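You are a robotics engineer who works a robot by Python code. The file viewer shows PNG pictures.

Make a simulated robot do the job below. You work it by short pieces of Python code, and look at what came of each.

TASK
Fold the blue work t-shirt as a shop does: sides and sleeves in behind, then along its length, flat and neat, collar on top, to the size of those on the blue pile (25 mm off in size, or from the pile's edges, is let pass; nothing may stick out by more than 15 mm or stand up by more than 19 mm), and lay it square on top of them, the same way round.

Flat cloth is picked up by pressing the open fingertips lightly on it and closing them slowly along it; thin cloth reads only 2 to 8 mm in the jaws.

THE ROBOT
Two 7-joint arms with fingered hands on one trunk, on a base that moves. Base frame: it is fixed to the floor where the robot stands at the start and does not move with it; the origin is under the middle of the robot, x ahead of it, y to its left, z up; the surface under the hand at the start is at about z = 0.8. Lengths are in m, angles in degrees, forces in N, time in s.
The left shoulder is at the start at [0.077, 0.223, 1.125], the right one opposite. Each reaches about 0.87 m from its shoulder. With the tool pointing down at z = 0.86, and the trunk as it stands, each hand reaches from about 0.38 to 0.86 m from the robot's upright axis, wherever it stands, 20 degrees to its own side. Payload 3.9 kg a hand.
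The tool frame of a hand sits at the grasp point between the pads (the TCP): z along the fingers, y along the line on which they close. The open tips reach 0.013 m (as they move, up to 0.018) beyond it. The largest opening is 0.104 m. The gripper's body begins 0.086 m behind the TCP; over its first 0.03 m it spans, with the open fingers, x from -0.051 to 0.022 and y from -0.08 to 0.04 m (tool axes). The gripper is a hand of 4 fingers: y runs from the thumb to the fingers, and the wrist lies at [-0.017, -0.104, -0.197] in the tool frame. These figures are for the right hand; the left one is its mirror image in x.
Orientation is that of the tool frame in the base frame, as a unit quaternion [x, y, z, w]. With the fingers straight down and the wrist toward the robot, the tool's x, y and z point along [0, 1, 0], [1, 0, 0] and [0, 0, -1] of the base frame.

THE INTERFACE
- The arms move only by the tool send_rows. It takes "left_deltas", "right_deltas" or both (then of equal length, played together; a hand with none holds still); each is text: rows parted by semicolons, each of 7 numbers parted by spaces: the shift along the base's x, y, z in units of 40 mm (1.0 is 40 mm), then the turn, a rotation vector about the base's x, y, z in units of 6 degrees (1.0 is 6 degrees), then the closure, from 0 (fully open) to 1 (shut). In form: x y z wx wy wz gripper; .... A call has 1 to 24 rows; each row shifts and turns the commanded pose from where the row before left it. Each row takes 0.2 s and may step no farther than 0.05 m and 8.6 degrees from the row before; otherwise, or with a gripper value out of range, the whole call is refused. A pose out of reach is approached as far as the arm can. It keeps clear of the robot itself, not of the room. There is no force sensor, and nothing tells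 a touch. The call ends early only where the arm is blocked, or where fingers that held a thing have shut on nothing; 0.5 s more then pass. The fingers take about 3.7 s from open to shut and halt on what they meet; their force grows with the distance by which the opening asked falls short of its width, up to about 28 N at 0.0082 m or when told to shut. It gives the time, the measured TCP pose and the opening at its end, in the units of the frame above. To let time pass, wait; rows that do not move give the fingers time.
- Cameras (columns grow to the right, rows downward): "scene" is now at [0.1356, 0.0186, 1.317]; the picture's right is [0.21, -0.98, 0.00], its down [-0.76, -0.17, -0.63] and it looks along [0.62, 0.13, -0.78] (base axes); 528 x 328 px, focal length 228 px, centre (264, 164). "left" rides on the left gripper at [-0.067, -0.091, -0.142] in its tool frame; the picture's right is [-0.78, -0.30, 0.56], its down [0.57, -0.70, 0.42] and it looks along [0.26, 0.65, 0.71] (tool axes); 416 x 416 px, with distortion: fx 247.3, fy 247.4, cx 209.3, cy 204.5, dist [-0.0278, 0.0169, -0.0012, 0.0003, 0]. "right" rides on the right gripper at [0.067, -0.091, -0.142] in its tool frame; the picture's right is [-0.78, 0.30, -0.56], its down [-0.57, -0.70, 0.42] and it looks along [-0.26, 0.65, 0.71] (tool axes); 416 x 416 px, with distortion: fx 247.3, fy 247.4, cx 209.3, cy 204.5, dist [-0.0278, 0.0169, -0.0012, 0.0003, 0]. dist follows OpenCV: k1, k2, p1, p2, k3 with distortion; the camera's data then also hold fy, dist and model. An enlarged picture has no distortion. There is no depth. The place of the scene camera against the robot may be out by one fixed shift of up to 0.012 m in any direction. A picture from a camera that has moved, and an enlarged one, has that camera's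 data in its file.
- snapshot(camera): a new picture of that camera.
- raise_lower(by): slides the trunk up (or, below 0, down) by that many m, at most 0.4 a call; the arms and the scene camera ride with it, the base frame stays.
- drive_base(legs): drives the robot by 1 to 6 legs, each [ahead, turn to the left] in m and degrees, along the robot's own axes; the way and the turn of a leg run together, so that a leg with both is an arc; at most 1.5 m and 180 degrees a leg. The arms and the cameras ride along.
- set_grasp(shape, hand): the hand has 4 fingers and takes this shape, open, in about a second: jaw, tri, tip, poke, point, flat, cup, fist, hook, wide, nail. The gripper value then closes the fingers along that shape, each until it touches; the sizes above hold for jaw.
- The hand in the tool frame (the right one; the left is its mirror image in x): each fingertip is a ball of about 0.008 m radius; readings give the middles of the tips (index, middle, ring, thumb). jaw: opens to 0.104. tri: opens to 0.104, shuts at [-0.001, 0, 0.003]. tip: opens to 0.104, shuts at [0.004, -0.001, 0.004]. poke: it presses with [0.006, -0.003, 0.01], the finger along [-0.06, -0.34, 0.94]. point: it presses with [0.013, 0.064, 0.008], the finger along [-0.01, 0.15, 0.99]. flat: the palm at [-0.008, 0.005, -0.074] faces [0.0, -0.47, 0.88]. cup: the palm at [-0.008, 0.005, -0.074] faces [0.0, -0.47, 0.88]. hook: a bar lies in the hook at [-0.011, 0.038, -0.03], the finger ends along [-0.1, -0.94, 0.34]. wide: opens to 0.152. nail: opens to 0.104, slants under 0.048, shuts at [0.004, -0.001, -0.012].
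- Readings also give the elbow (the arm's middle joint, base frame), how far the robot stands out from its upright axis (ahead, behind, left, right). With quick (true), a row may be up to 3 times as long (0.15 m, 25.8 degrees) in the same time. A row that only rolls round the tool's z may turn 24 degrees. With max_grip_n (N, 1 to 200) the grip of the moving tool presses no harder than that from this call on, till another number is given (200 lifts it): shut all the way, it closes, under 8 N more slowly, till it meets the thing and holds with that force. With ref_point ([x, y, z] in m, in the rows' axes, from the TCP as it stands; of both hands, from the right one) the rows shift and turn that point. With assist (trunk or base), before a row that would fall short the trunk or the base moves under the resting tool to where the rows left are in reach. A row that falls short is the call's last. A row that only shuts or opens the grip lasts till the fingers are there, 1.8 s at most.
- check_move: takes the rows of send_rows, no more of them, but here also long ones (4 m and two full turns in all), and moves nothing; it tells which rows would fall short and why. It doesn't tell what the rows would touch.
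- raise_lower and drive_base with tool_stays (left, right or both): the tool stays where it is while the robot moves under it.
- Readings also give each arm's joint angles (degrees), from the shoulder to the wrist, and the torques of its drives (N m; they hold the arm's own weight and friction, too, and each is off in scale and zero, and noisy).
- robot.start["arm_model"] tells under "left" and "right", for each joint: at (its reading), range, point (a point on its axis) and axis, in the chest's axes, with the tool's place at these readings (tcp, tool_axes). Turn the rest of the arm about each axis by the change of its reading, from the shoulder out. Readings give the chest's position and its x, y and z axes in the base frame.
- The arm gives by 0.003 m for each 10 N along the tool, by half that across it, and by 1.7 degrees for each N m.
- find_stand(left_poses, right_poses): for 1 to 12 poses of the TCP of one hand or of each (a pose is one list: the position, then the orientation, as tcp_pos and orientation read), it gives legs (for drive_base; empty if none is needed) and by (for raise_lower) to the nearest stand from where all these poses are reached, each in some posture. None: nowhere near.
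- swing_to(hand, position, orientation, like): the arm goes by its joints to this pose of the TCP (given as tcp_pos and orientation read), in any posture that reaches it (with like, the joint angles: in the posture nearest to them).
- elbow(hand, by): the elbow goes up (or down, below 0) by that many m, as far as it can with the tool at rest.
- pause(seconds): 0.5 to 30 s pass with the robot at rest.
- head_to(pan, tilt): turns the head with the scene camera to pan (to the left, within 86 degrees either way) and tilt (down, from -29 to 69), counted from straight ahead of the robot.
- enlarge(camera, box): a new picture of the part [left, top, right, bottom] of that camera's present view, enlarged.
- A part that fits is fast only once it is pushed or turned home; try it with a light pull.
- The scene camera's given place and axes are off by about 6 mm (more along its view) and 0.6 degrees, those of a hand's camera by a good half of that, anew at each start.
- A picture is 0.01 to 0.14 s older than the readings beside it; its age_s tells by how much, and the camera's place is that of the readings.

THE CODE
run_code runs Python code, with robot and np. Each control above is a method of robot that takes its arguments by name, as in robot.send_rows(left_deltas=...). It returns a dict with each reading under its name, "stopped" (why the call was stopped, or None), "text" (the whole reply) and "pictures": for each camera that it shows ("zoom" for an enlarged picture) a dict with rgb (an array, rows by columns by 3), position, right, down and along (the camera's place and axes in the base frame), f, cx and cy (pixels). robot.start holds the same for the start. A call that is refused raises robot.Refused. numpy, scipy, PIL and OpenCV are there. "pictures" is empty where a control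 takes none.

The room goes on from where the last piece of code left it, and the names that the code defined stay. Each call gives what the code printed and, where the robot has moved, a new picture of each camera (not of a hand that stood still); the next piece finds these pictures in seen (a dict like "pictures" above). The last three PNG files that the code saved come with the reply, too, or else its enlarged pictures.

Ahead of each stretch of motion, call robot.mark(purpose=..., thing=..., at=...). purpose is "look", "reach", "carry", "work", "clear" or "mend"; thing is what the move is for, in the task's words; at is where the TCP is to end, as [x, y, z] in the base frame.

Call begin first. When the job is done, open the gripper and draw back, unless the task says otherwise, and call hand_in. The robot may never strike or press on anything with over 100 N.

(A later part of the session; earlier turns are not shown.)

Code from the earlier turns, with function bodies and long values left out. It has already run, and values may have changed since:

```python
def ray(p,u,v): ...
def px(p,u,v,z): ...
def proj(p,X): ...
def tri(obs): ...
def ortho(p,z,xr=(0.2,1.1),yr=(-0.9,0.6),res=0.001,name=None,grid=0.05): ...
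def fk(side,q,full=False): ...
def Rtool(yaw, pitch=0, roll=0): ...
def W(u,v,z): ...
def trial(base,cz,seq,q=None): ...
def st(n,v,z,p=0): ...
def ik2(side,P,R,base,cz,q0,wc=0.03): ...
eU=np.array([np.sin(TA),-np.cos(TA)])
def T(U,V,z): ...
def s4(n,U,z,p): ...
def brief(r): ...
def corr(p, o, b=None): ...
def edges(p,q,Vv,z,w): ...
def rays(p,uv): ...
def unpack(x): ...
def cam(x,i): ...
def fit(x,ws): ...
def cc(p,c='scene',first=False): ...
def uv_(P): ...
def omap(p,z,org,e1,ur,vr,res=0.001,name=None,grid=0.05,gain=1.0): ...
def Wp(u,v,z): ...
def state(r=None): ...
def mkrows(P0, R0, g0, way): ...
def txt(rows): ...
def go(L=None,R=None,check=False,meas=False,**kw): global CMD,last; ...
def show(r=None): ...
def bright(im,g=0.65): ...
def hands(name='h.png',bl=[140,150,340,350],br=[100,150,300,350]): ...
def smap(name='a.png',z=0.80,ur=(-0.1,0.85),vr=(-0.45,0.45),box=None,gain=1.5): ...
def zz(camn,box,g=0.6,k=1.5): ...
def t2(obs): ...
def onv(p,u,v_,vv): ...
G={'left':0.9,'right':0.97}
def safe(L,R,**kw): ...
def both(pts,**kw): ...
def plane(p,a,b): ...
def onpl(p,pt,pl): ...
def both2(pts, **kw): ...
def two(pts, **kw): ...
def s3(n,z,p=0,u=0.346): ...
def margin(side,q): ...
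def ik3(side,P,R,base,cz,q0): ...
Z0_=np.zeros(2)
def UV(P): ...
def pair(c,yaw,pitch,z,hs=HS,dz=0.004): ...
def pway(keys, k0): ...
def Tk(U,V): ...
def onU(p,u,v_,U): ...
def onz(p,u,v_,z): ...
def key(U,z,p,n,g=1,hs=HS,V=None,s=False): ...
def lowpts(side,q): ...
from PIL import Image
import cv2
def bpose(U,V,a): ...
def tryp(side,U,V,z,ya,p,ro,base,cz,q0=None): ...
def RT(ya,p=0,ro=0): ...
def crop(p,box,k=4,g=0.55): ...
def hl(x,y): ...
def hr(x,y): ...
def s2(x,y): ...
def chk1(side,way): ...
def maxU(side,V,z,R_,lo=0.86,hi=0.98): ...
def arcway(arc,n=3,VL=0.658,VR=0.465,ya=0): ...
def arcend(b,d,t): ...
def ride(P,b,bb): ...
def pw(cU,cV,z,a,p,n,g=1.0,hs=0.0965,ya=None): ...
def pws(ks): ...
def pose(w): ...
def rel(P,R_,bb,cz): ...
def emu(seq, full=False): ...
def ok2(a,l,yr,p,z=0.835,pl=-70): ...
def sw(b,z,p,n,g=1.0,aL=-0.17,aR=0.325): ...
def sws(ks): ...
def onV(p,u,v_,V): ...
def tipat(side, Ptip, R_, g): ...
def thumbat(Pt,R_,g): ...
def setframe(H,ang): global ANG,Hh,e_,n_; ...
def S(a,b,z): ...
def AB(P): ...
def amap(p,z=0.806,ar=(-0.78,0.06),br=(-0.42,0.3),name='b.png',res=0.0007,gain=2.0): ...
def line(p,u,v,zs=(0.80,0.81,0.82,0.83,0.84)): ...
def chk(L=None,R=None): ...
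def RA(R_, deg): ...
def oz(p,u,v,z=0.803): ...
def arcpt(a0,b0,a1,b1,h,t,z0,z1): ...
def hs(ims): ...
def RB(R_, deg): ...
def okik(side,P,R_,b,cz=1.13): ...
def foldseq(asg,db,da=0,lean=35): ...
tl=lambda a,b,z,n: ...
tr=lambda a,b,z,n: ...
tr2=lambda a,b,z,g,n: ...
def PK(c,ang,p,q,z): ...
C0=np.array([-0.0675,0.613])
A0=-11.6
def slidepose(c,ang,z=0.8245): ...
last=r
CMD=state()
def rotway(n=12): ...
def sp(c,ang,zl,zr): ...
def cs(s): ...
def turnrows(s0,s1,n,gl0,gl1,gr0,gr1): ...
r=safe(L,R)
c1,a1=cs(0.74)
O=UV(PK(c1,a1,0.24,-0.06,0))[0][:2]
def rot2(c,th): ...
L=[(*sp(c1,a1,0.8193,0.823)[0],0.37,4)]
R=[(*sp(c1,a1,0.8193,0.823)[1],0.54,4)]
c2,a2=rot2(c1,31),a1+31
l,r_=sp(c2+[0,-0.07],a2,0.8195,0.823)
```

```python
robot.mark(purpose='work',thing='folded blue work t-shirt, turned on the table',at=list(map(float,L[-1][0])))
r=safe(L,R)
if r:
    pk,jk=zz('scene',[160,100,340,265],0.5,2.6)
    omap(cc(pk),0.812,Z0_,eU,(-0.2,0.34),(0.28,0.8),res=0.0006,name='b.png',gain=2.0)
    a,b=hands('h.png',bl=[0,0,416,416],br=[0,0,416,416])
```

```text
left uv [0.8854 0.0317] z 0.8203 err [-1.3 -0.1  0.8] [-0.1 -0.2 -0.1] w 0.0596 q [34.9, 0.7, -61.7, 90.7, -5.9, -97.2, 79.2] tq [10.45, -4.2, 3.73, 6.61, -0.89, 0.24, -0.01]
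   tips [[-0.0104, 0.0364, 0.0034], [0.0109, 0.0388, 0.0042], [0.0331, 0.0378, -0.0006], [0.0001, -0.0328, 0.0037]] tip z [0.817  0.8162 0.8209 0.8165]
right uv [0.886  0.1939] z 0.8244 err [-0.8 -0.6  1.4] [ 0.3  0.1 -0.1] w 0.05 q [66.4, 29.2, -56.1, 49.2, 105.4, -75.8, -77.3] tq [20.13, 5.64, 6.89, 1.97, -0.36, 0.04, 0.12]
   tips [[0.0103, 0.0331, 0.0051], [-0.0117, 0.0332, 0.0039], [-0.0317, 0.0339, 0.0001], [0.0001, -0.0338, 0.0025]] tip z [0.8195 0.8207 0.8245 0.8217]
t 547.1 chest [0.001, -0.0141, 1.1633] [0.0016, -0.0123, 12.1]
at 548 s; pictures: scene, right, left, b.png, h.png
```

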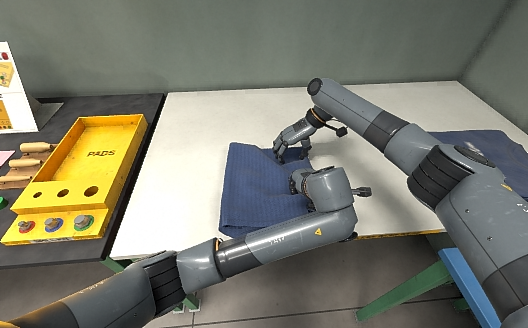

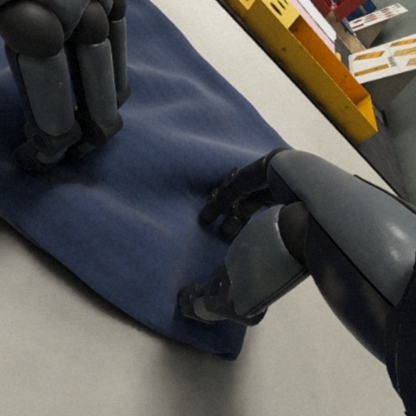

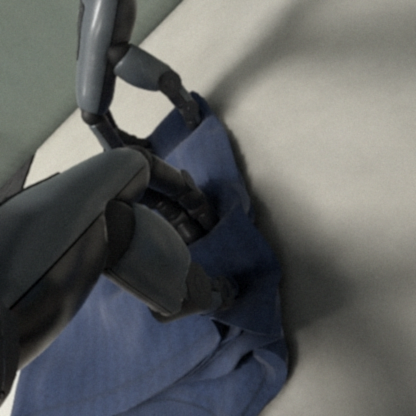

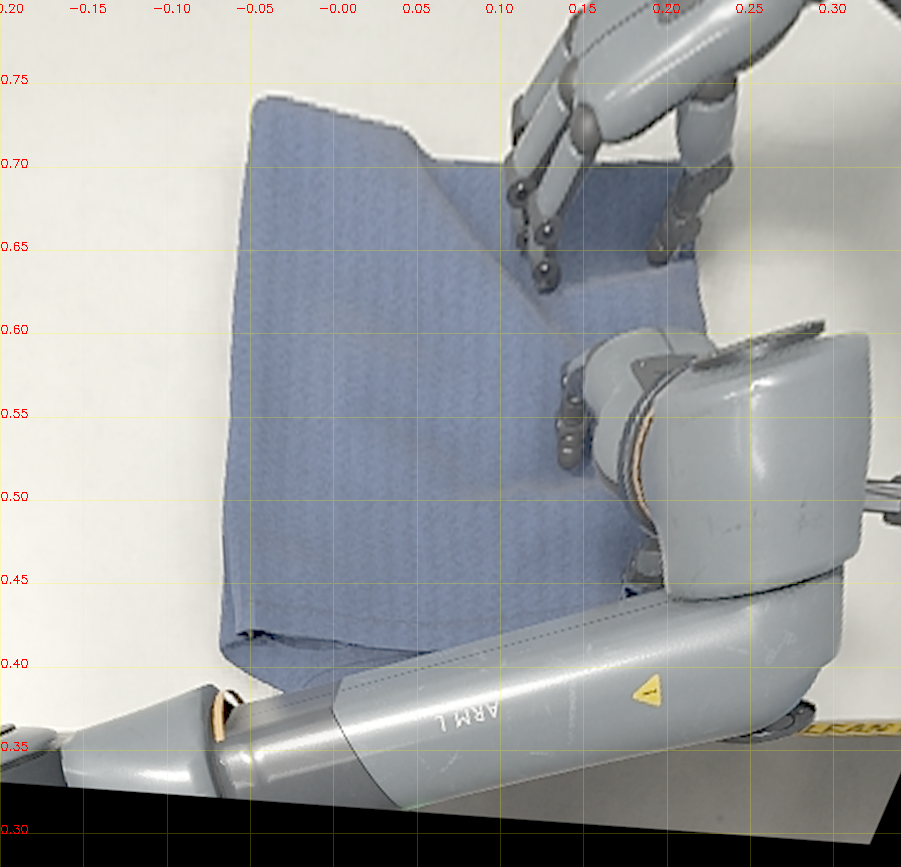

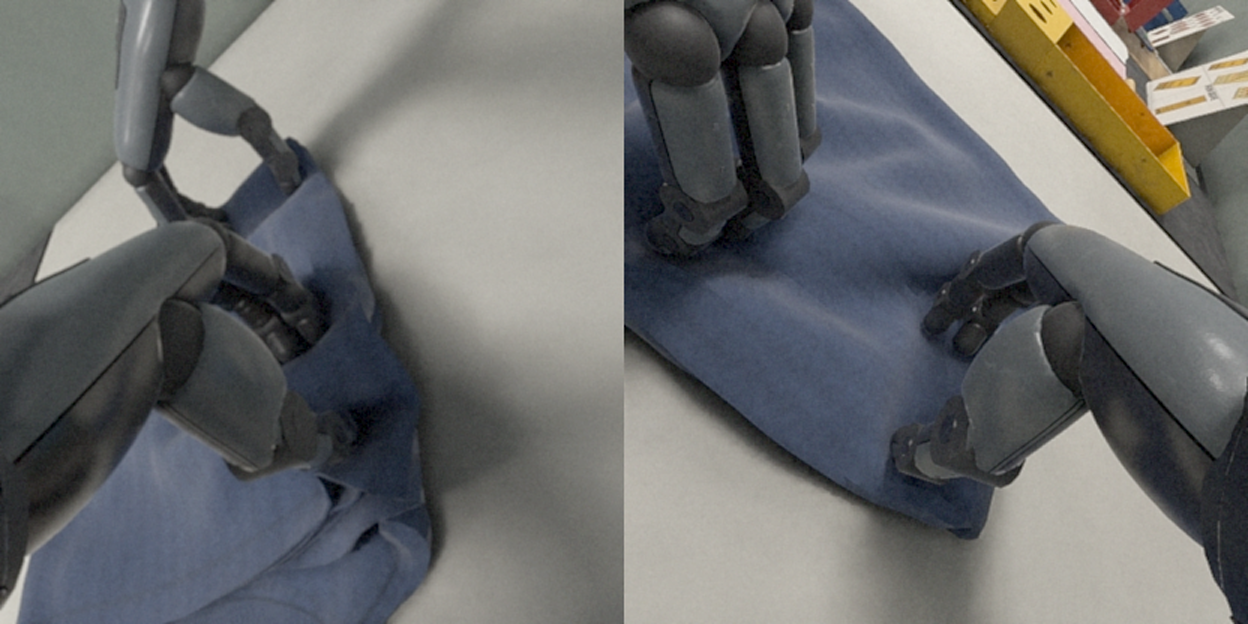

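```python
G['left']=0.42
robot.mark(purpose='clear',thing='folded blue work t-shirt',at=list(map(float,T(-0.05,0.5,0.95))))
l,r_=sp(c2,a2,0.835,0.838)
L=[(*l,0.36,2),(T(0.165,0.49,0.89),RT(88),0.33,2),(T(-0.1,0.5,0.95),RT(55,5),0.35,8)]
R=[(*r_,0.48,2),(T(0.17,0.635,0.89),RT(178),0.45,2),(T(0.29,0.55,0.95),RT(122,5),0.35,8)]
r=safe(L,R)
if r:
    pk,jk=zz('scene',[190,110,350,265],0.5,2.6);Image.fromarray(jk).save('z.png')
    omap(cc(pk),0.812,Z0_,eU,(-0.15,0.3),(0.3,0.78),res=0.0005,name='b.png',gain=2.0)
    a,b=hands('h.png',bl=[100,50,416,366],br=[0,50,316,366])
```

```text
left uv [0.6121 0.0794] z 0.9506 err [-2.3  0.3  0.6] [-0.1  0.2 -0.1] w 0.0664 q [13.1, 56.8, -19.7, 139.5, 45.7, -73.2, 27.2] tq [8.94, 5.77, 7.32, 4.7, -0.99, 0.91, 0.02]
   tips [[-0.011, 0.041, 0.0035], [0.0115, 0.0416, 0.0039], [0.0335, 0.0409, 0.0017], [0.0003, -0.0432, 0.0036]] tip z [0.9506 0.9502 0.9523 0.9434]
right uv [1.0065 0.0848] z 0.951 err [-0.5 -0.3  1. ] [ 0.1 -0.1 -0. ] w 0.0664 q [45.6, 86.8, -51.5, 121.3, 78.7, -40.2, 13.6] tq [12.81, 7.77, 11.48, -0.89, -0.88, 0.77, 0.06]
   tips [[0.0115, 0.0411, 0.0039], [-0.0108, 0.0414, 0.0045], [-0.0329, 0.042, -0.0002], [-0.0008, -0.0412, 0.0033]] tip z [0.9508 0.9502 0.955  0.944 ]
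t 551.8 chest [0.0016, -0.0142, 1.1645] [0.0016, -0.0123, 12.2]
at 552 s; pictures: scene, right, left, z.png, b.png, h.png
```

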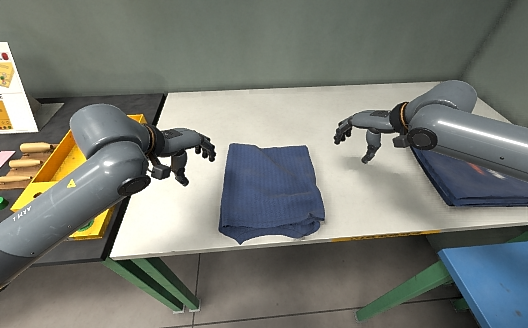

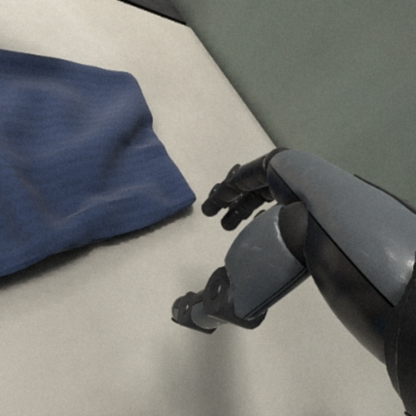

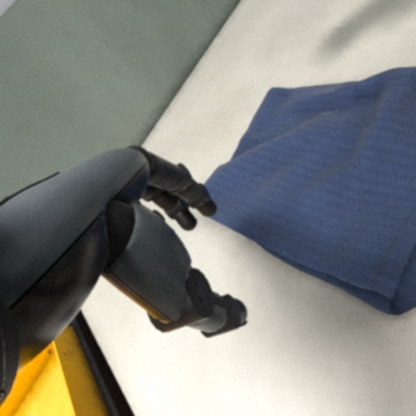

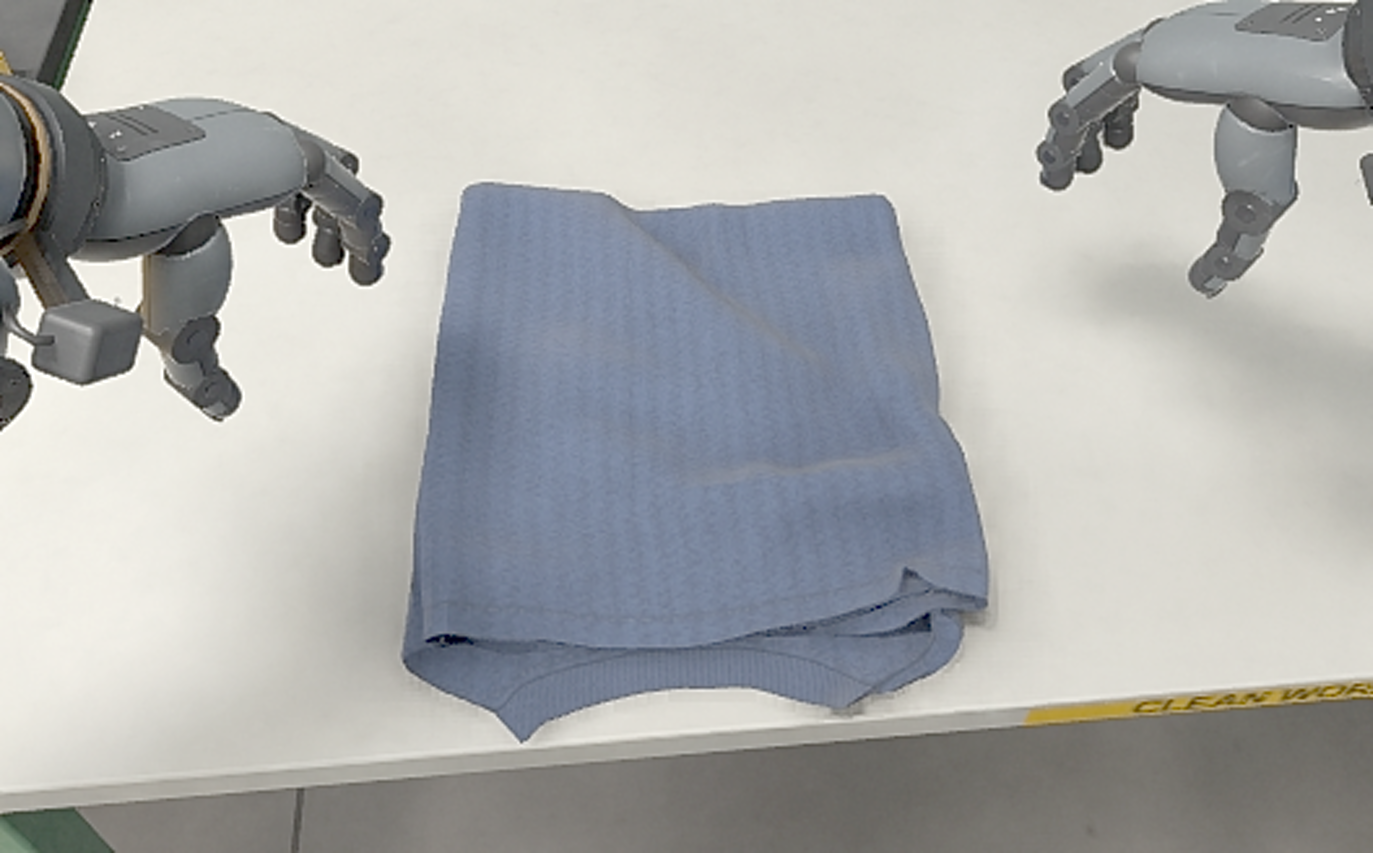

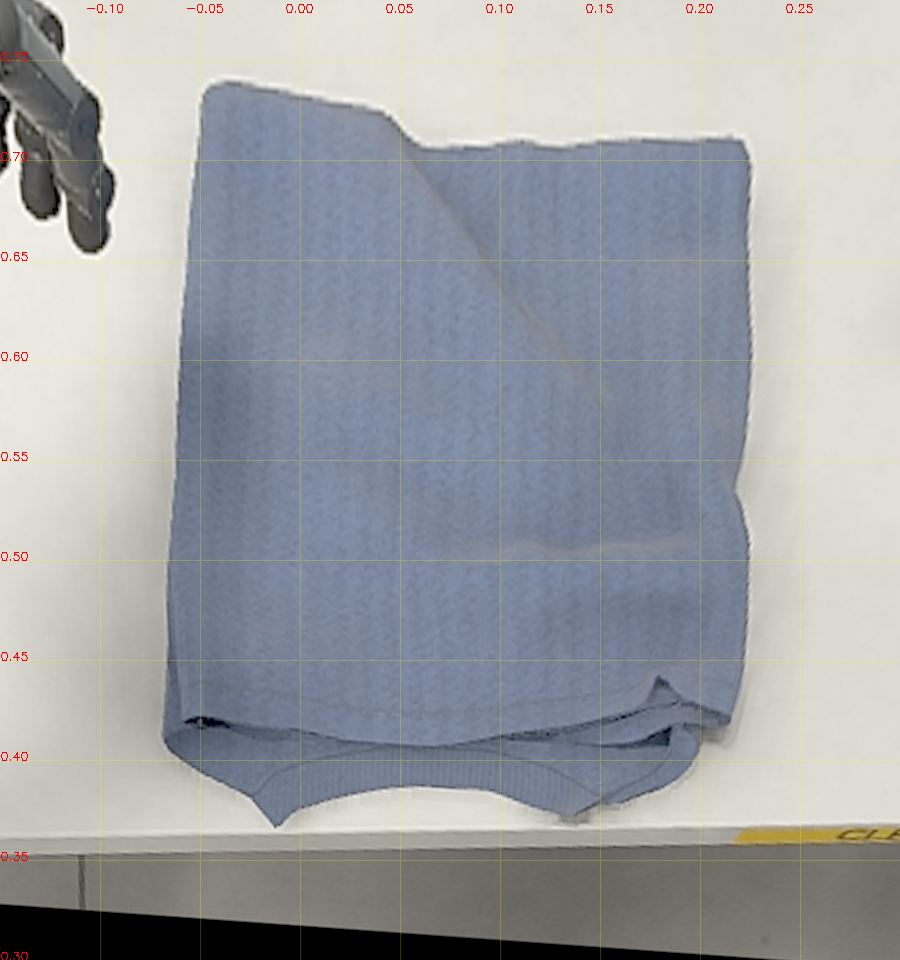

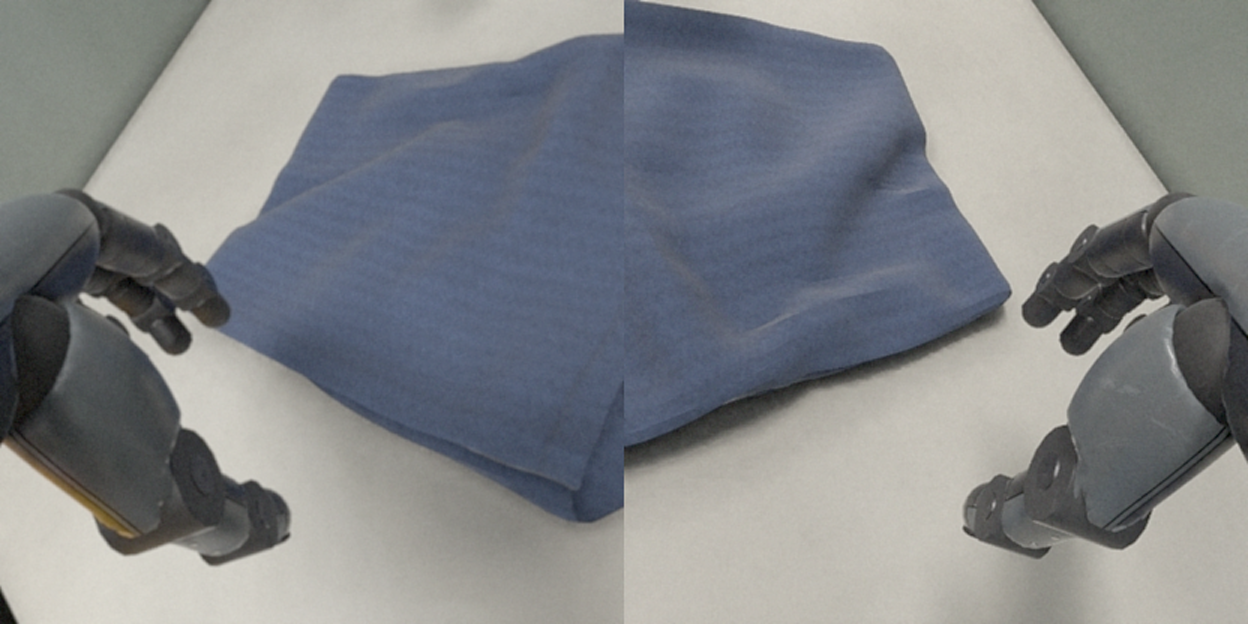

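```python
print(CMD,G)
r=robot.snapshot(camera='scene')
p=r['pictures']['scene']
z=robot.enlarge(camera='scene',box=[190,110,350,265])
```

```text
{'left': (array([0.4489, 0.2418, 0.95  ]), array([[ 0.309 ,  0.9474,  0.0829],
       [ 0.9511, -0.3078, -0.0269],
       [ 0.    ,  0.0872, -0.9962]])), 'right': (array([ 0.6108, -0.1165,  0.95  ]), array([[-0.7547,  0.6536,  0.0572],
       [ 0.6561,  0.7518,  0.0658],
       [ 0.    ,  0.0872, -0.9962]]))} {'left': 0.35, 'right': 0.35}
at 552 s; pictures: 1059_zoom.png
```

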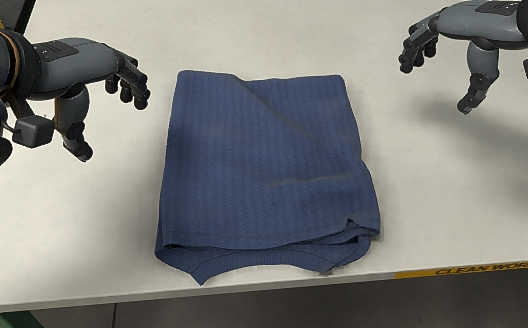

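```python
pz=z['pictures']['zoom']
im=omap(cc(pz,'scene') if False else cc(pz),0.815,Z0_,eU,(-0.15,0.35),(0.30,0.80),res=0.0006,name='m.png',gain=1.6)
Image.fromarray(cv2.resize(bright(pz['rgb'],0.6),None,fx=2,fy=2,interpolation=cv2.INTER_CUBIC)).save('z.png')
Image.fromarray(cv2.resize(p['rgb'],None,fx=2,fy=2,interpolation=cv2.INTER_CUBIC)).save('s.png')
```

```text
at 552 s; pictures: m.png, z.png, s.png
```

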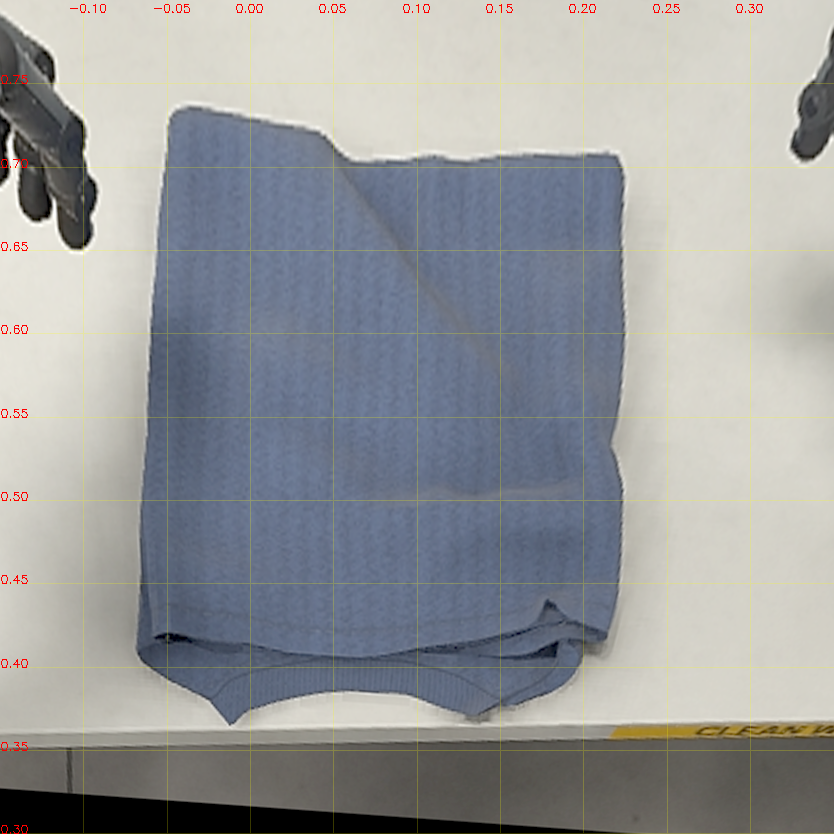

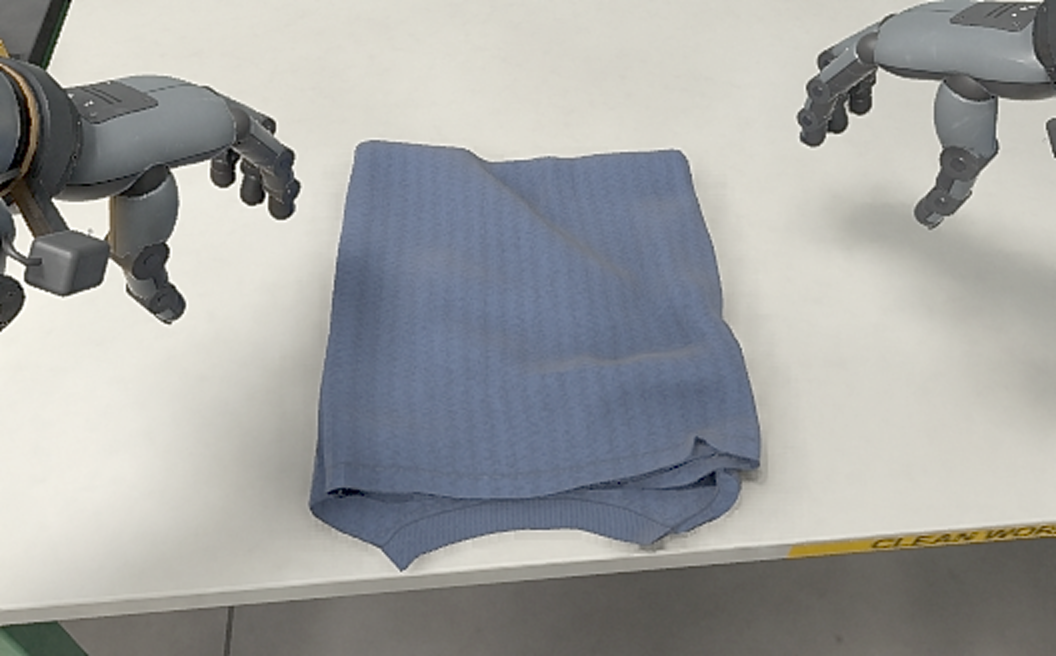

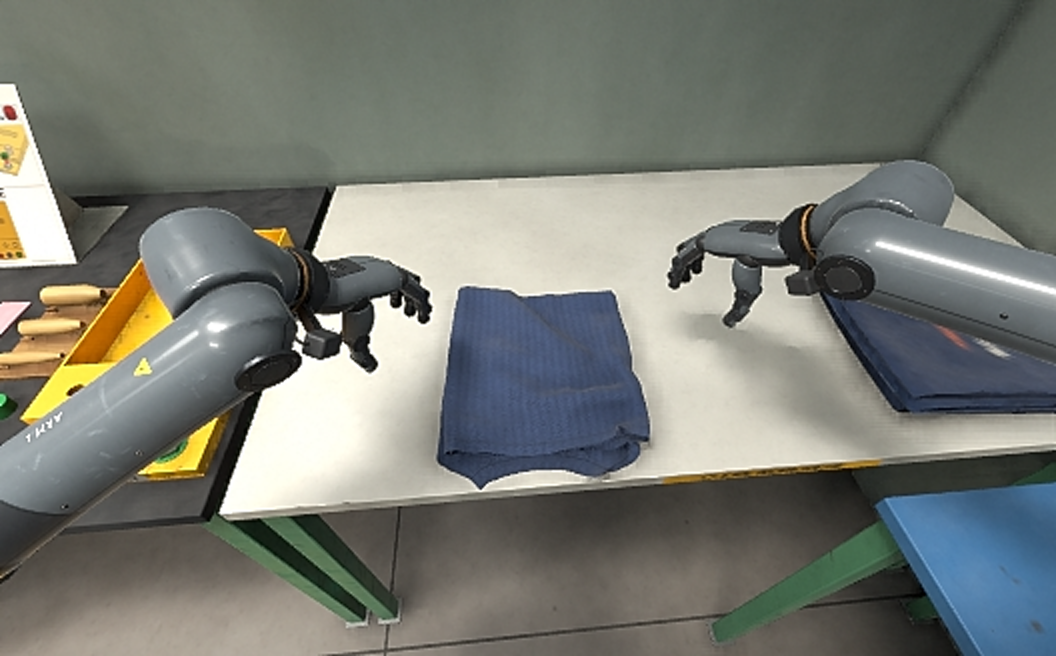

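```python
pa,a=zz('scene',[228,210,283,250],0.55,1.6)
pb,b=zz('scene',[268,205,323,245],0.55,1.6)
Image.fromarray(a).save('a.png');Image.fromarray(b).save('b.png')
print(a.shape,pa['rgb'].shape)
c=cc(pz);print(UV(c['position']),c['position'])
```

```text
(525, 845, 3) (328, 528, 3)
[[0.0269 0.1337 1.3677]] [0.1358 0.0134 1.3677]
at 552 s; pictures: a.png, b.png
```

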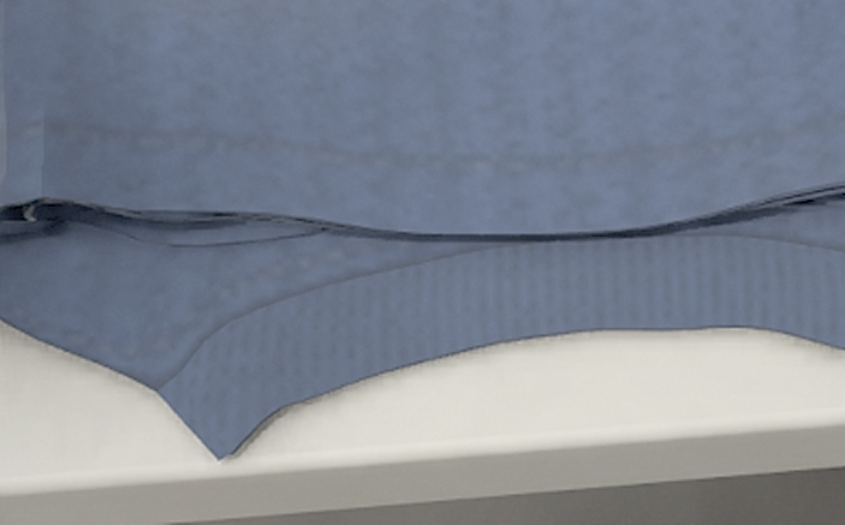

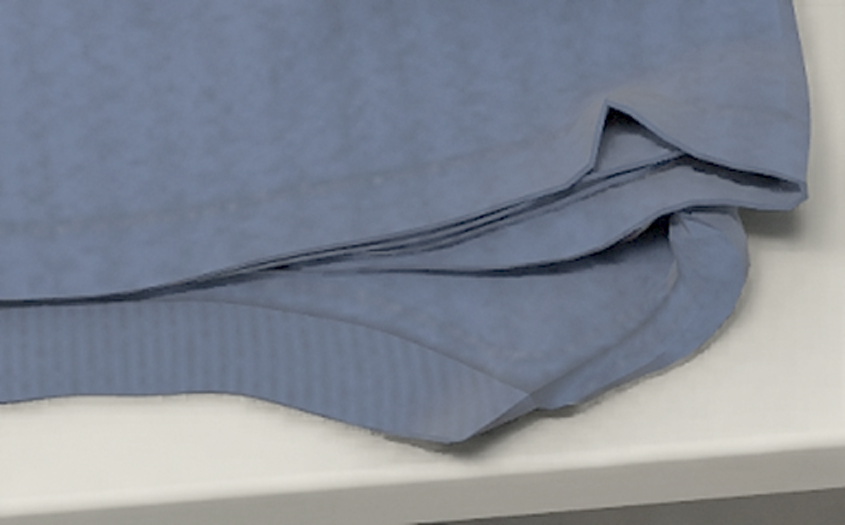

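```python
b0=tuple(last['robot x, y, heading']);print(b0,last['chest position'])
for back in (0.12,0.17,0.22):
  bb=arcend(b0,-back,0)
  for cz in (1.164,1.08):
    for pt in (60,72):
        seq=[(bb,cz,(T(-0.05,0.44,0.82),RT(60,-4)),(T(0.2,0.44,0.82),RT(120,-4))),
             (bb,cz,(T(-0.05,0.355,0.82),RT(60,-4)),(T(0.2,0.355,0.82),RT(120,-4))),
             (bb,cz,(T(-0.07,0.31,0.87),RT(68,25)),(T(0.21,0.31,0.87),RT(112,25))),
             (bb,cz,(T(-0.06,0.27,0.78),RT(75,pt)),(T(0.2,0.27,0.78),RT(105,pt))),
             (bb,cz,(T(-0.025,0.355,0.78),RT(78,pt)),(T(0.165,0.355,0.78),RT(102,pt))),
             (bb,cz,(T(-0.025,0.38,0.95),RT(78,40)),(T(0.165,0.38,0.95),RT(102,40))),
             (bb,cz,(T(-0.025,0.50,1.2),RT(78,20)),(T(0.165,0.50,1.2),RT(102,20)))]
        try: print(back,cz,pt,emu(seq))
        except Exception as e: print(back,cz,pt,'ERR',str(e)[:200])
```

```text
(0.0016, -0.0123, 12.2) [0.0016, -0.0142, 1.1645]
0.12 1.164 60 every row is in reach
0.12 1.164 72 every row is in reach
0.12 1.08 60 left hand would fall short: row 3, 4, 5, 6, 7 (row 3: the arm would meet the robot's body; short by 0.03 m and 13.0 degrees; another posture of the arm reaches the last p
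0.12 1.08 72 left hand would fall short: row 3, 4, 5, 6, 7 (row 3: the arm would meet the robot's body; short by 0.03 m and 13.0 degrees; another posture of the arm reaches the last p
0.17 1.164 60 every row is in reach
0.17 1.164 72 every row is in reach
0.17 1.08 60 left hand would fall short: row 3, 4, 5, 6 (row 3: joint 4 at its end (1 is at the shoulder); short by 0.004 m and 2.0 degrees; another posture of the arm reaches the las
0.17 1.08 72 left hand would fall short: row 3, 5, 6, 7 (row 3: joint 4 at its end (1 is at the shoulder); short by 0.004 m and 2.0 degrees; another posture of the arm reaches the las
0.22 1.164 60 every row is in reach
0.22 1.164 72 every row is in reach
0.22 1.08 60 every row is in reach
0.22 1.08 72 every row is in reach
at 552 s; pictures: scene
```

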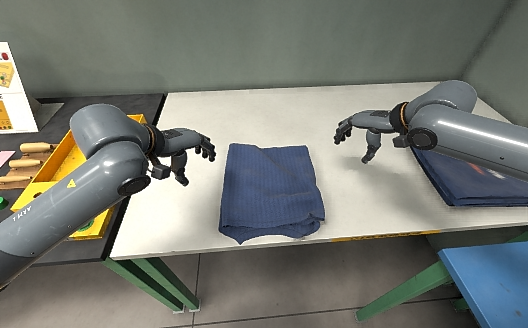

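```python
robot.mark(purpose='reach',thing='blue work t-shirt',at=list(map(float,T(-0.04,0.45,0.85))))
r=robot.drive_base(legs=[[-0.17,0]],tool_stays='both');print(r['text'][:300]);last=r;CMD=state();show()
RL=RT(65,-5);RR=RT(115,-5)
gL=gR=0.40
PL=tipat('left',T(-0.022,0.478,0.865),RL,gL);PR=tipat('right',T(0.172,0.480,0.868),RR,gR)
print(UV(PL),PL[2],UV(PR),PR[2])
safe([(PL,RL,gL,6)],[(PR,RR,gR,6)])
```

```text
t: 555.9
left_tcp_pos: [0.4477, 0.2405, 0.9503]
left_orientation: [0.809, 0.586, 0.026, 0.034]
left_width: 0.0664
left_shape: jaw
left_fingertips: [[-0.011, 0.041, 0.0035], [0.0115, 0.0416, 0.0039], [0.0335, 0.0409, 0.0017], [0.0003, -0.0432, 0.0036]]
left_joint angles: [39.9, 45.3, -29.9, 102.2, 51
left uv [0.614  0.0798] z 0.9503 err [0. 0. 0.] [0. 0. 0.] w 0.0664 q [39.9, 45.3, -29.9, 102.2, 51.6, -68.6, 14.1] tq [15.46, 5.4, 8.45, 5.05, -0.94, 0.89, 0.07]
   tips [[-0.011, 0.041, 0.0035], [0.0115, 0.0416, 0.0039], [0.0335, 0.0409, 0.0017], [0.0003, -0.0432, 0.0036]] tip z [0.9503 0.95   0.9522 0.943 ]
right uv [1.0086 0.0831] z 0.9507 err [0. 0. 0.] [0. 0. 0.] w 0.0664 q [63.9, 55.4, -54.8, 73.7, 87.6, -51.2, -10.7] tq [20.08, 7.27, 10.65, 0.55, -0.74, 0.81, 0.09]
   tips [[0.0115, 0.0411, 0.0039], [-0.0108, 0.0414, 0.0045], [-0.0329, 0.042, -0.0002], [-0.0008, -0.0412, 0.0033]] tip z [0.9504 0.9498 0.9545 0.9438]
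t 555.9 chest [-0.1649, -0.0498, 1.1633] [-0.1657, -0.0527, 11.9]
[[-0.0284  0.4383  0.8724]] 0.8724012839080751 [[0.1784 0.4403 0.8754]] 0.8754012839080751
left uv [0.6773 0.0117] z 0.8725 err [ 0.1 -0.2  0.1] [-0.1  0.1 -0. ] w 0.0616 q [38.7, 35.6, -41.9, 103.8, 35.7, -77.8, 35.1] tq [15.33, 2.74, 7.33, 5.27, -0.95, 0.6, -0.01]
   tips [[-0.0094, 0.0387, 0.0047], [0.0109, 0.039, 0.0035], [0.0323, 0.0387, 0.0003], [-0.0009, -0.0401, 0.0024]] tip z [0.8644 0.8655 0.8687 0.8737]
right uv [ 0.8827 -0.0107] z 0.8759 err [-0.2 -0.   0.5] [ 0.1  0.1 -0.1] w 0.0624 q [56.5, 57.0, -63.6, 102.8, 60.0, -55.9, 31.2] tq [17.32, 5.44, 11.65, 0.93, -0.97, 0.61, 0.07]
   tips [[0.0102, 0.0391, 0.004], [-0.0113, 0.0387, 0.0045], [-0.0334, 0.039, 0.0005], [-0.0002, -0.04, 0.0025]] tip z [0.8686 0.868  0.8719 0.8769]
t 557.6 chest [-0.1651, -0.0498, 1.1633] [-0.1656, -0.0527, 11.9]
at 558 s; pictures: scene, right, left
```

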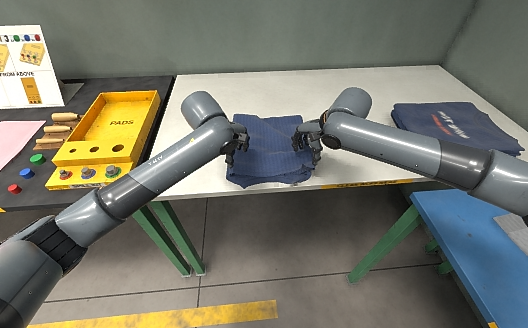

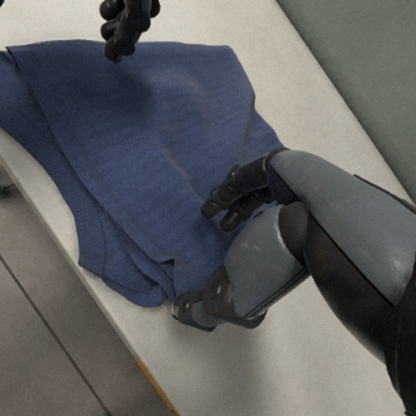

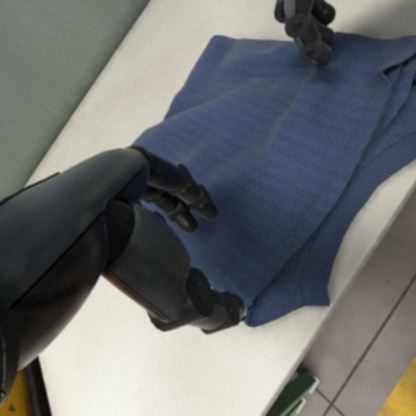

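```python
robot.mark(purpose='work',thing='blue work t-shirt',at=list(map(float,T(-0.03,0.38,0.822))))
def tl(U,V,z,g): return (tipat('left',T(U,V,z),RL,g),RL,g)
def tr(U,V,z,g): return (tipat('right',T(U,V,z),RR,g),RR,g)
r=safe([(*tl(-0.022,0.478,0.83,0.39),1),(*tl(-0.022,0.478,0.815,0.37),2),(*tl(-0.023,0.418,0.815,0.33),6)],
       [(*tr(0.172,0.480,0.835,0.39),1),(*tr(0.172,0.480,0.820,0.37),2),(*tr(0.171,0.417,0.820,0.33),6)])
pa,a=zz('scene',[205,100,340,200],0.6,2);Image.fromarray(a).save('a.png')
```

```text
left uv [ 0.6664 -0.0509] z 0.823 err [-0.4  0.7  0.3] [-0.2  0.1 -0.2] w 0.0684 q [27.5, 37.8, -45.1, 113.7, 27.0, -75.8, 39.5] tq [12.39, 2.05, 6.85, 5.52, -0.87, 0.36, 0.0]
   tips [[-0.0106, 0.0436, 0.0039], [0.0116, 0.043, 0.0043], [0.0332, 0.0439, 0.0007], [0.0001, -0.0428, 0.0031]] tip z [0.8153 0.8149 0.8183 0.8237]
right uv [ 0.8757 -0.0757] z 0.8285 err [0.7 0.1 0.8] [0.3 0.  0. ] w 0.0688 q [47.2, 62.9, -65.8, 114.6, 48.6, -52.2, 39.7] tq [14.32, 5.24, 9.75, 1.4, -0.84, 0.22, 0.06]
   tips [[0.0118, 0.0432, 0.0037], [-0.0105, 0.0432, 0.0041], [-0.0327, 0.0428, 0.0002], [-0.0003, -0.0422, 0.0031]] tip z [0.8212 0.8207 0.8245 0.829 ]
t 559.9 chest [-0.1649, -0.0497, 1.1628] [-0.1656, -0.0527, 11.9]
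at 560 s; pictures: scene, right, left, a.png
```

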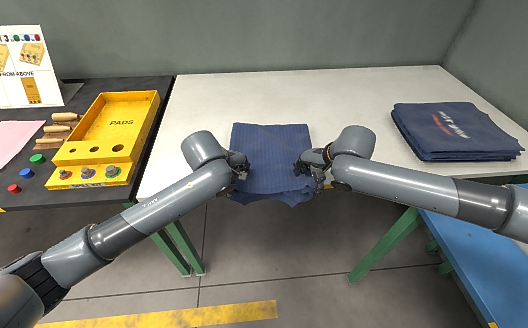

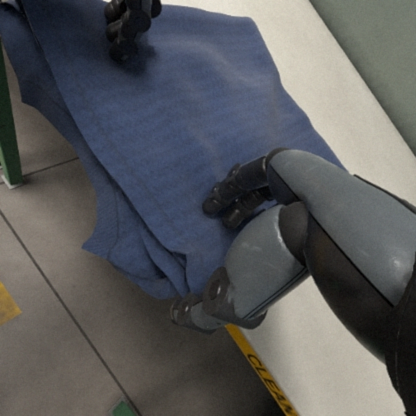

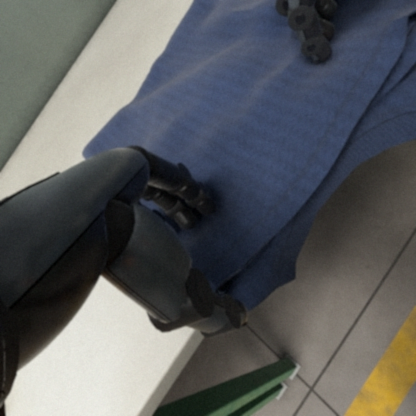

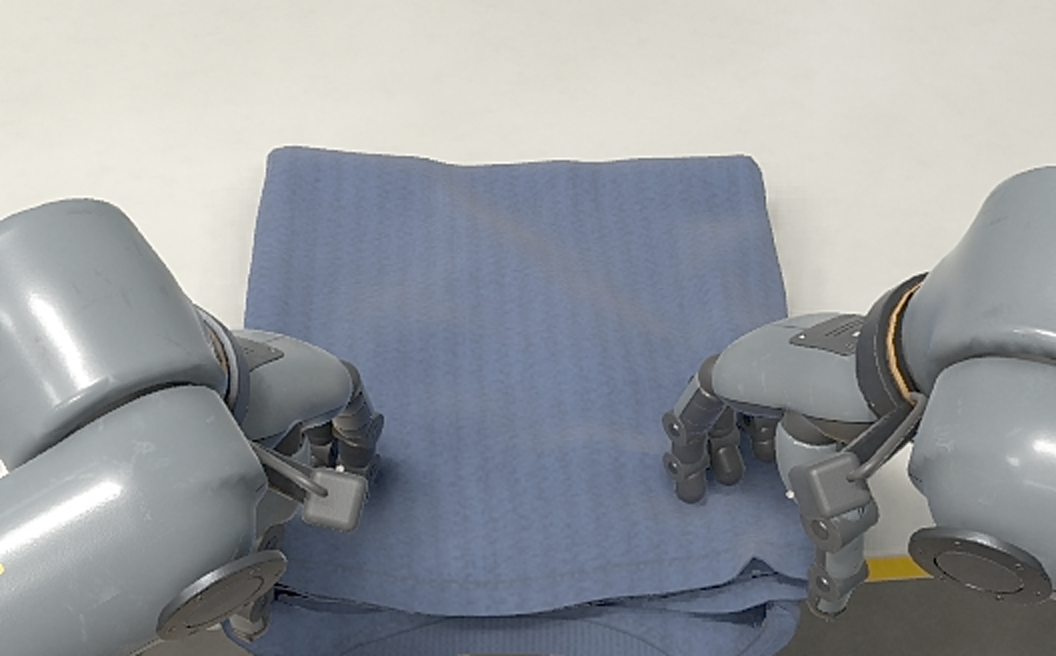

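```python
ps,a=zz('scene',[215,165,335,225],0.6,2);Image.fromarray(a).save('a.png')
pl,b=zz('left',[180,140,416,376],0.6,2);pr,c=zz('right',[20,130,256,366],0.6,2)
Image.fromarray(b).save('b.png');Image.fromarray(c).save('c.png')
print(a.shape,b.shape,c.shape)
```

```text
(656, 1056, 3) (832, 832, 3) (832, 832, 3)
at 561 s; pictures: a.png, b.png, c.png
```

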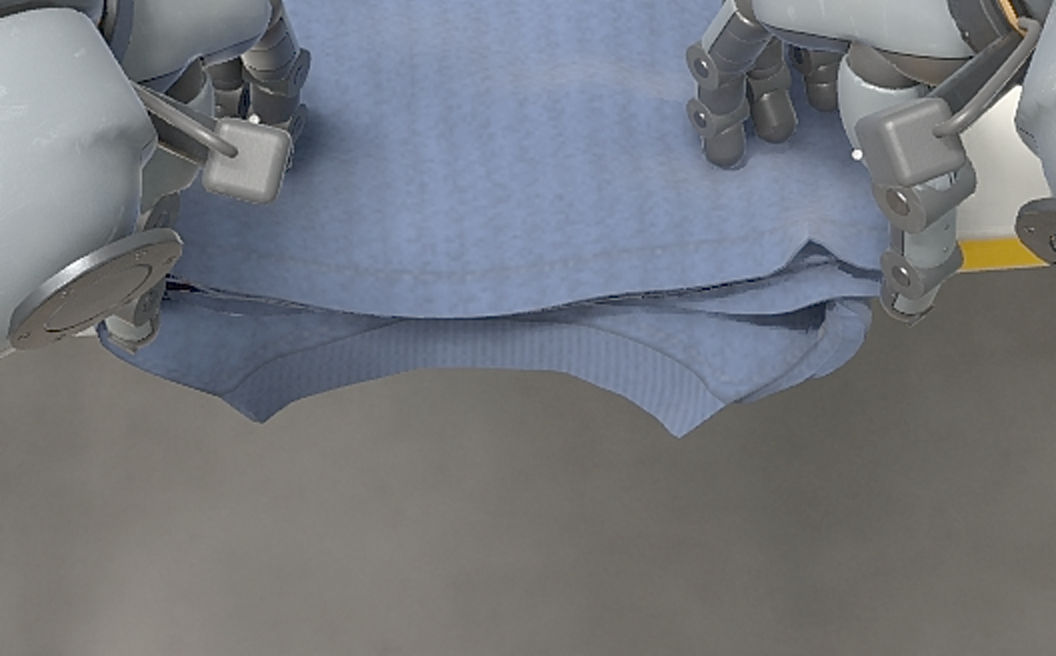

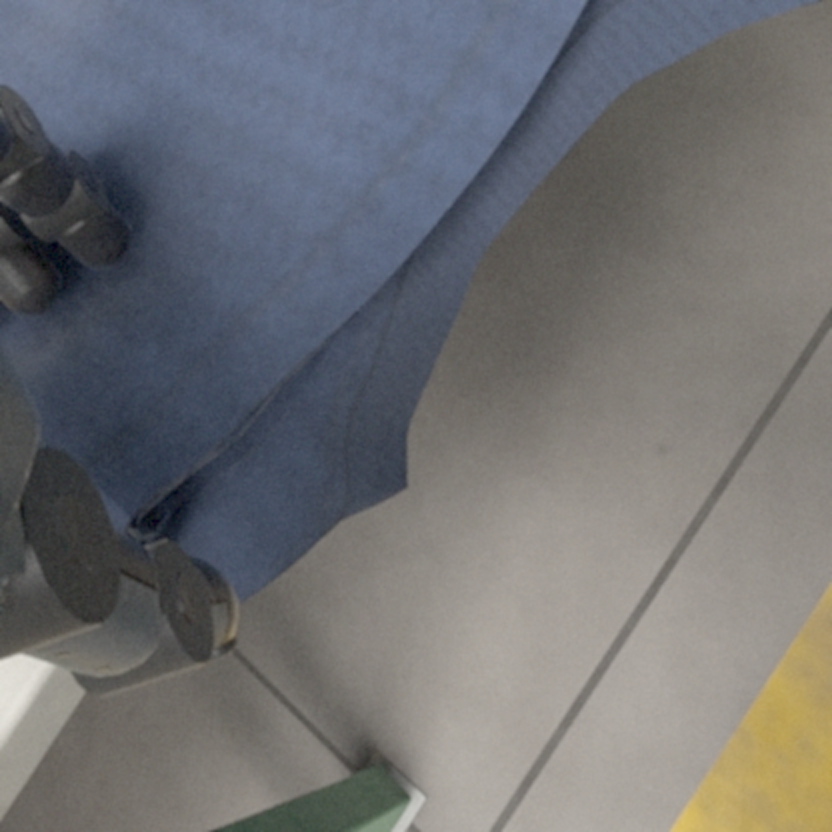

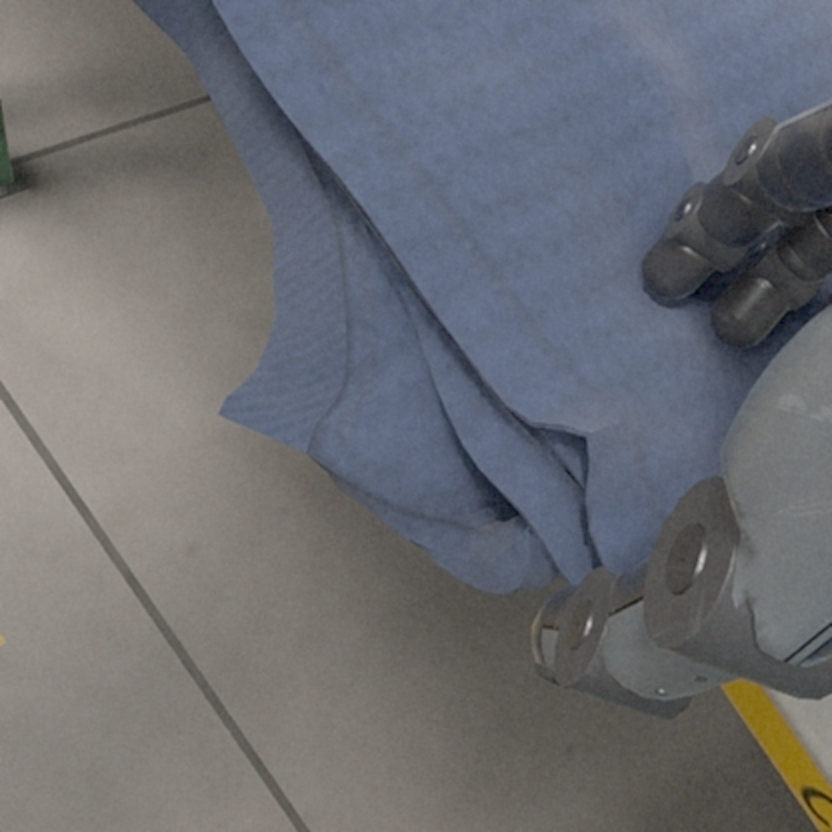

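```python
S_=cc(ps);L_=cc(pl,'left');R_c=cc(pr,'right')
def t3(name,obs):
    X,e=tri([(p,u/2,v/2) for p,u,v in obs]);print(name,UV(X)[0],e);return X
t3('neckL',[(S_,263,423),(L_,408,488)])
t3('collarL',[(S_,220,396),(L_,343,520)])
t3('hemL corner',[(S_,165,280),(L_,130,528)])
t3('neckR',[(S_,679,438),(R_c,219,412)])
t3('collarR',[(S_,725,404),(R_c,307,452)])
t3('pucker',[(S_,809,238),(R_c,587,435)])
t3('hem at pucker',[(S_,778,275),(R_c,527,421)])
for u,v in [(965,240),(1015,236),(965,272),(1015,268)]: print('edge',onz(S_,u/2,v/2,0.80),onz(S_,u/2,v/2,0.78))
for u,v in [(250,298),(450,318),(700,284),(700,312)]: print('hem',onz(S_,u/2,v/2,0.815))
print('edge R',onz(R_c,738/2,680/2,0.8),onz(R_c,830/2,800/2,0.8),'edge L',onz(L_,60/2,668/2,0.8),onz(L_,0,740/2,0.8))
```

```text
neckL [-0.0164  0.3394  0.7601] [array([-3. ,  0.3]), array([ 2.4, -3.8])]
collarL [-0.0303  0.3425  0.7749] [array([-3.1, -0.3]), array([ 3.3, -3.5])]
hemL corner [-0.0431  0.3415  0.8511] [array([-5.2, -5.3]), array([14.8, -1.7])]
neckR [0.1262 0.3154 0.7742] [array([-1.2, -0.9]), array([-0.5,  2.4])]
collarR [0.1435 0.3252 0.7775] [array([-0.8, -0.6]), array([-0.2,  1.6])]
pucker [0.1735 0.3611 0.8214] [array([-0.9, -0.7]), array([-0.4,  1.9])]
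hem at pucker [0.1653 0.3611 0.8013] [array([-1.3, -1.1]), array([-0.6,  2.5])]
edge [0.2349 0.3712 0.8   ] [0.2427 0.3856 0.78  ]
edge [0.2529 0.3716 0.8   ] [0.2614 0.386  0.78  ]
edge [0.2314 0.3576 0.8   ] [0.2391 0.3715 0.78  ]
edge [0.2492 0.358  0.8   ] [0.2575 0.372  0.78  ]
hem [-0.0152  0.3539  0.815 ]
hem [0.0506 0.3411 0.815 ]
hem [0.1354 0.3487 0.815 ]
hem [0.1336 0.3375 0.815 ]
edge R [0.2427 0.3708 0.8   ] [0.279  0.3735 0.8   ] edge L [-0.0941  0.3667  0.8   ] [-0.1151  0.3687  0.8   ]
at 561 s; pictures: none, as the robot has not moved
```

```python
bb=tuple(last['robot x, y, heading']);cz=last['chest position'][2]
for dz in (0,0.08,0.16):
  for ya in (78,60):
    for pt in (80,95,110):
        seq=[(bb,cz,(T(-0.04,0.35,0.86),RT(65,-5)),(T(0.19,0.35,0.86),RT(115,-5))),
             (bb,cz-dz/2,(T(-0.07,0.29,0.86),RT(ya,35)),(T(0.21,0.29,0.86),RT(180-ya,35))),
             (bb,cz-dz,(T(-0.06,0.29,0.78),RT(ya,pt)),(T(0.2,0.29,0.78),RT(180-ya,pt))),
             (bb,cz-dz,(T(-0.04,0.36,0.78),RT(ya,pt)),(T(0.175,0.36,0.78),RT(180-ya,pt))),
             (bb,cz-dz,(T(-0.04,0.35,0.81),RT(ya,pt)),(T(0.175,0.35,0.81),RT(180-ya,pt)))]
        try: print(dz,ya,pt,emu(seq)[:330])
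        except Exception as e: print(dz,ya,pt,'ERR',str(e)[:200])
```

```text
0 78 80 every row is in reach
0 78 95 every row is in reach
0 78 110 left hand would fall short: row 4 (row 4: joint 6, 7 at its end (1 is at the shoulder); short by 0.013 m and 0.0 degrees; another posture of the arm reaches the last pose
0 60 80 every row is in reach
0 60 95 every row is in reach
0 60 110 right hand would fall short: row 4 (row 4: joint 6 at its end (1 is at the shoulder); short by 0.034 m and 0.0 degrees; another posture of the arm reaches the last pose; 
0.08 78 80 every row is in reach
0.08 78 95 every row is in reach
0.08 78 110 every row is in reach
0.08 60 80 every row is in reach
0.08 60 95 every row is in reach
0.08 60 110 every row is in reach
0.16 78 80 every row is in reach
0.16 78 95 every row is in reach
0.16 78 110 every row is in reach
0.16 60 80 every row is in reach
0.16 60 95 every row is in reach
0.16 60 110 every row is in reach
at 561 s; pictures: scene
```

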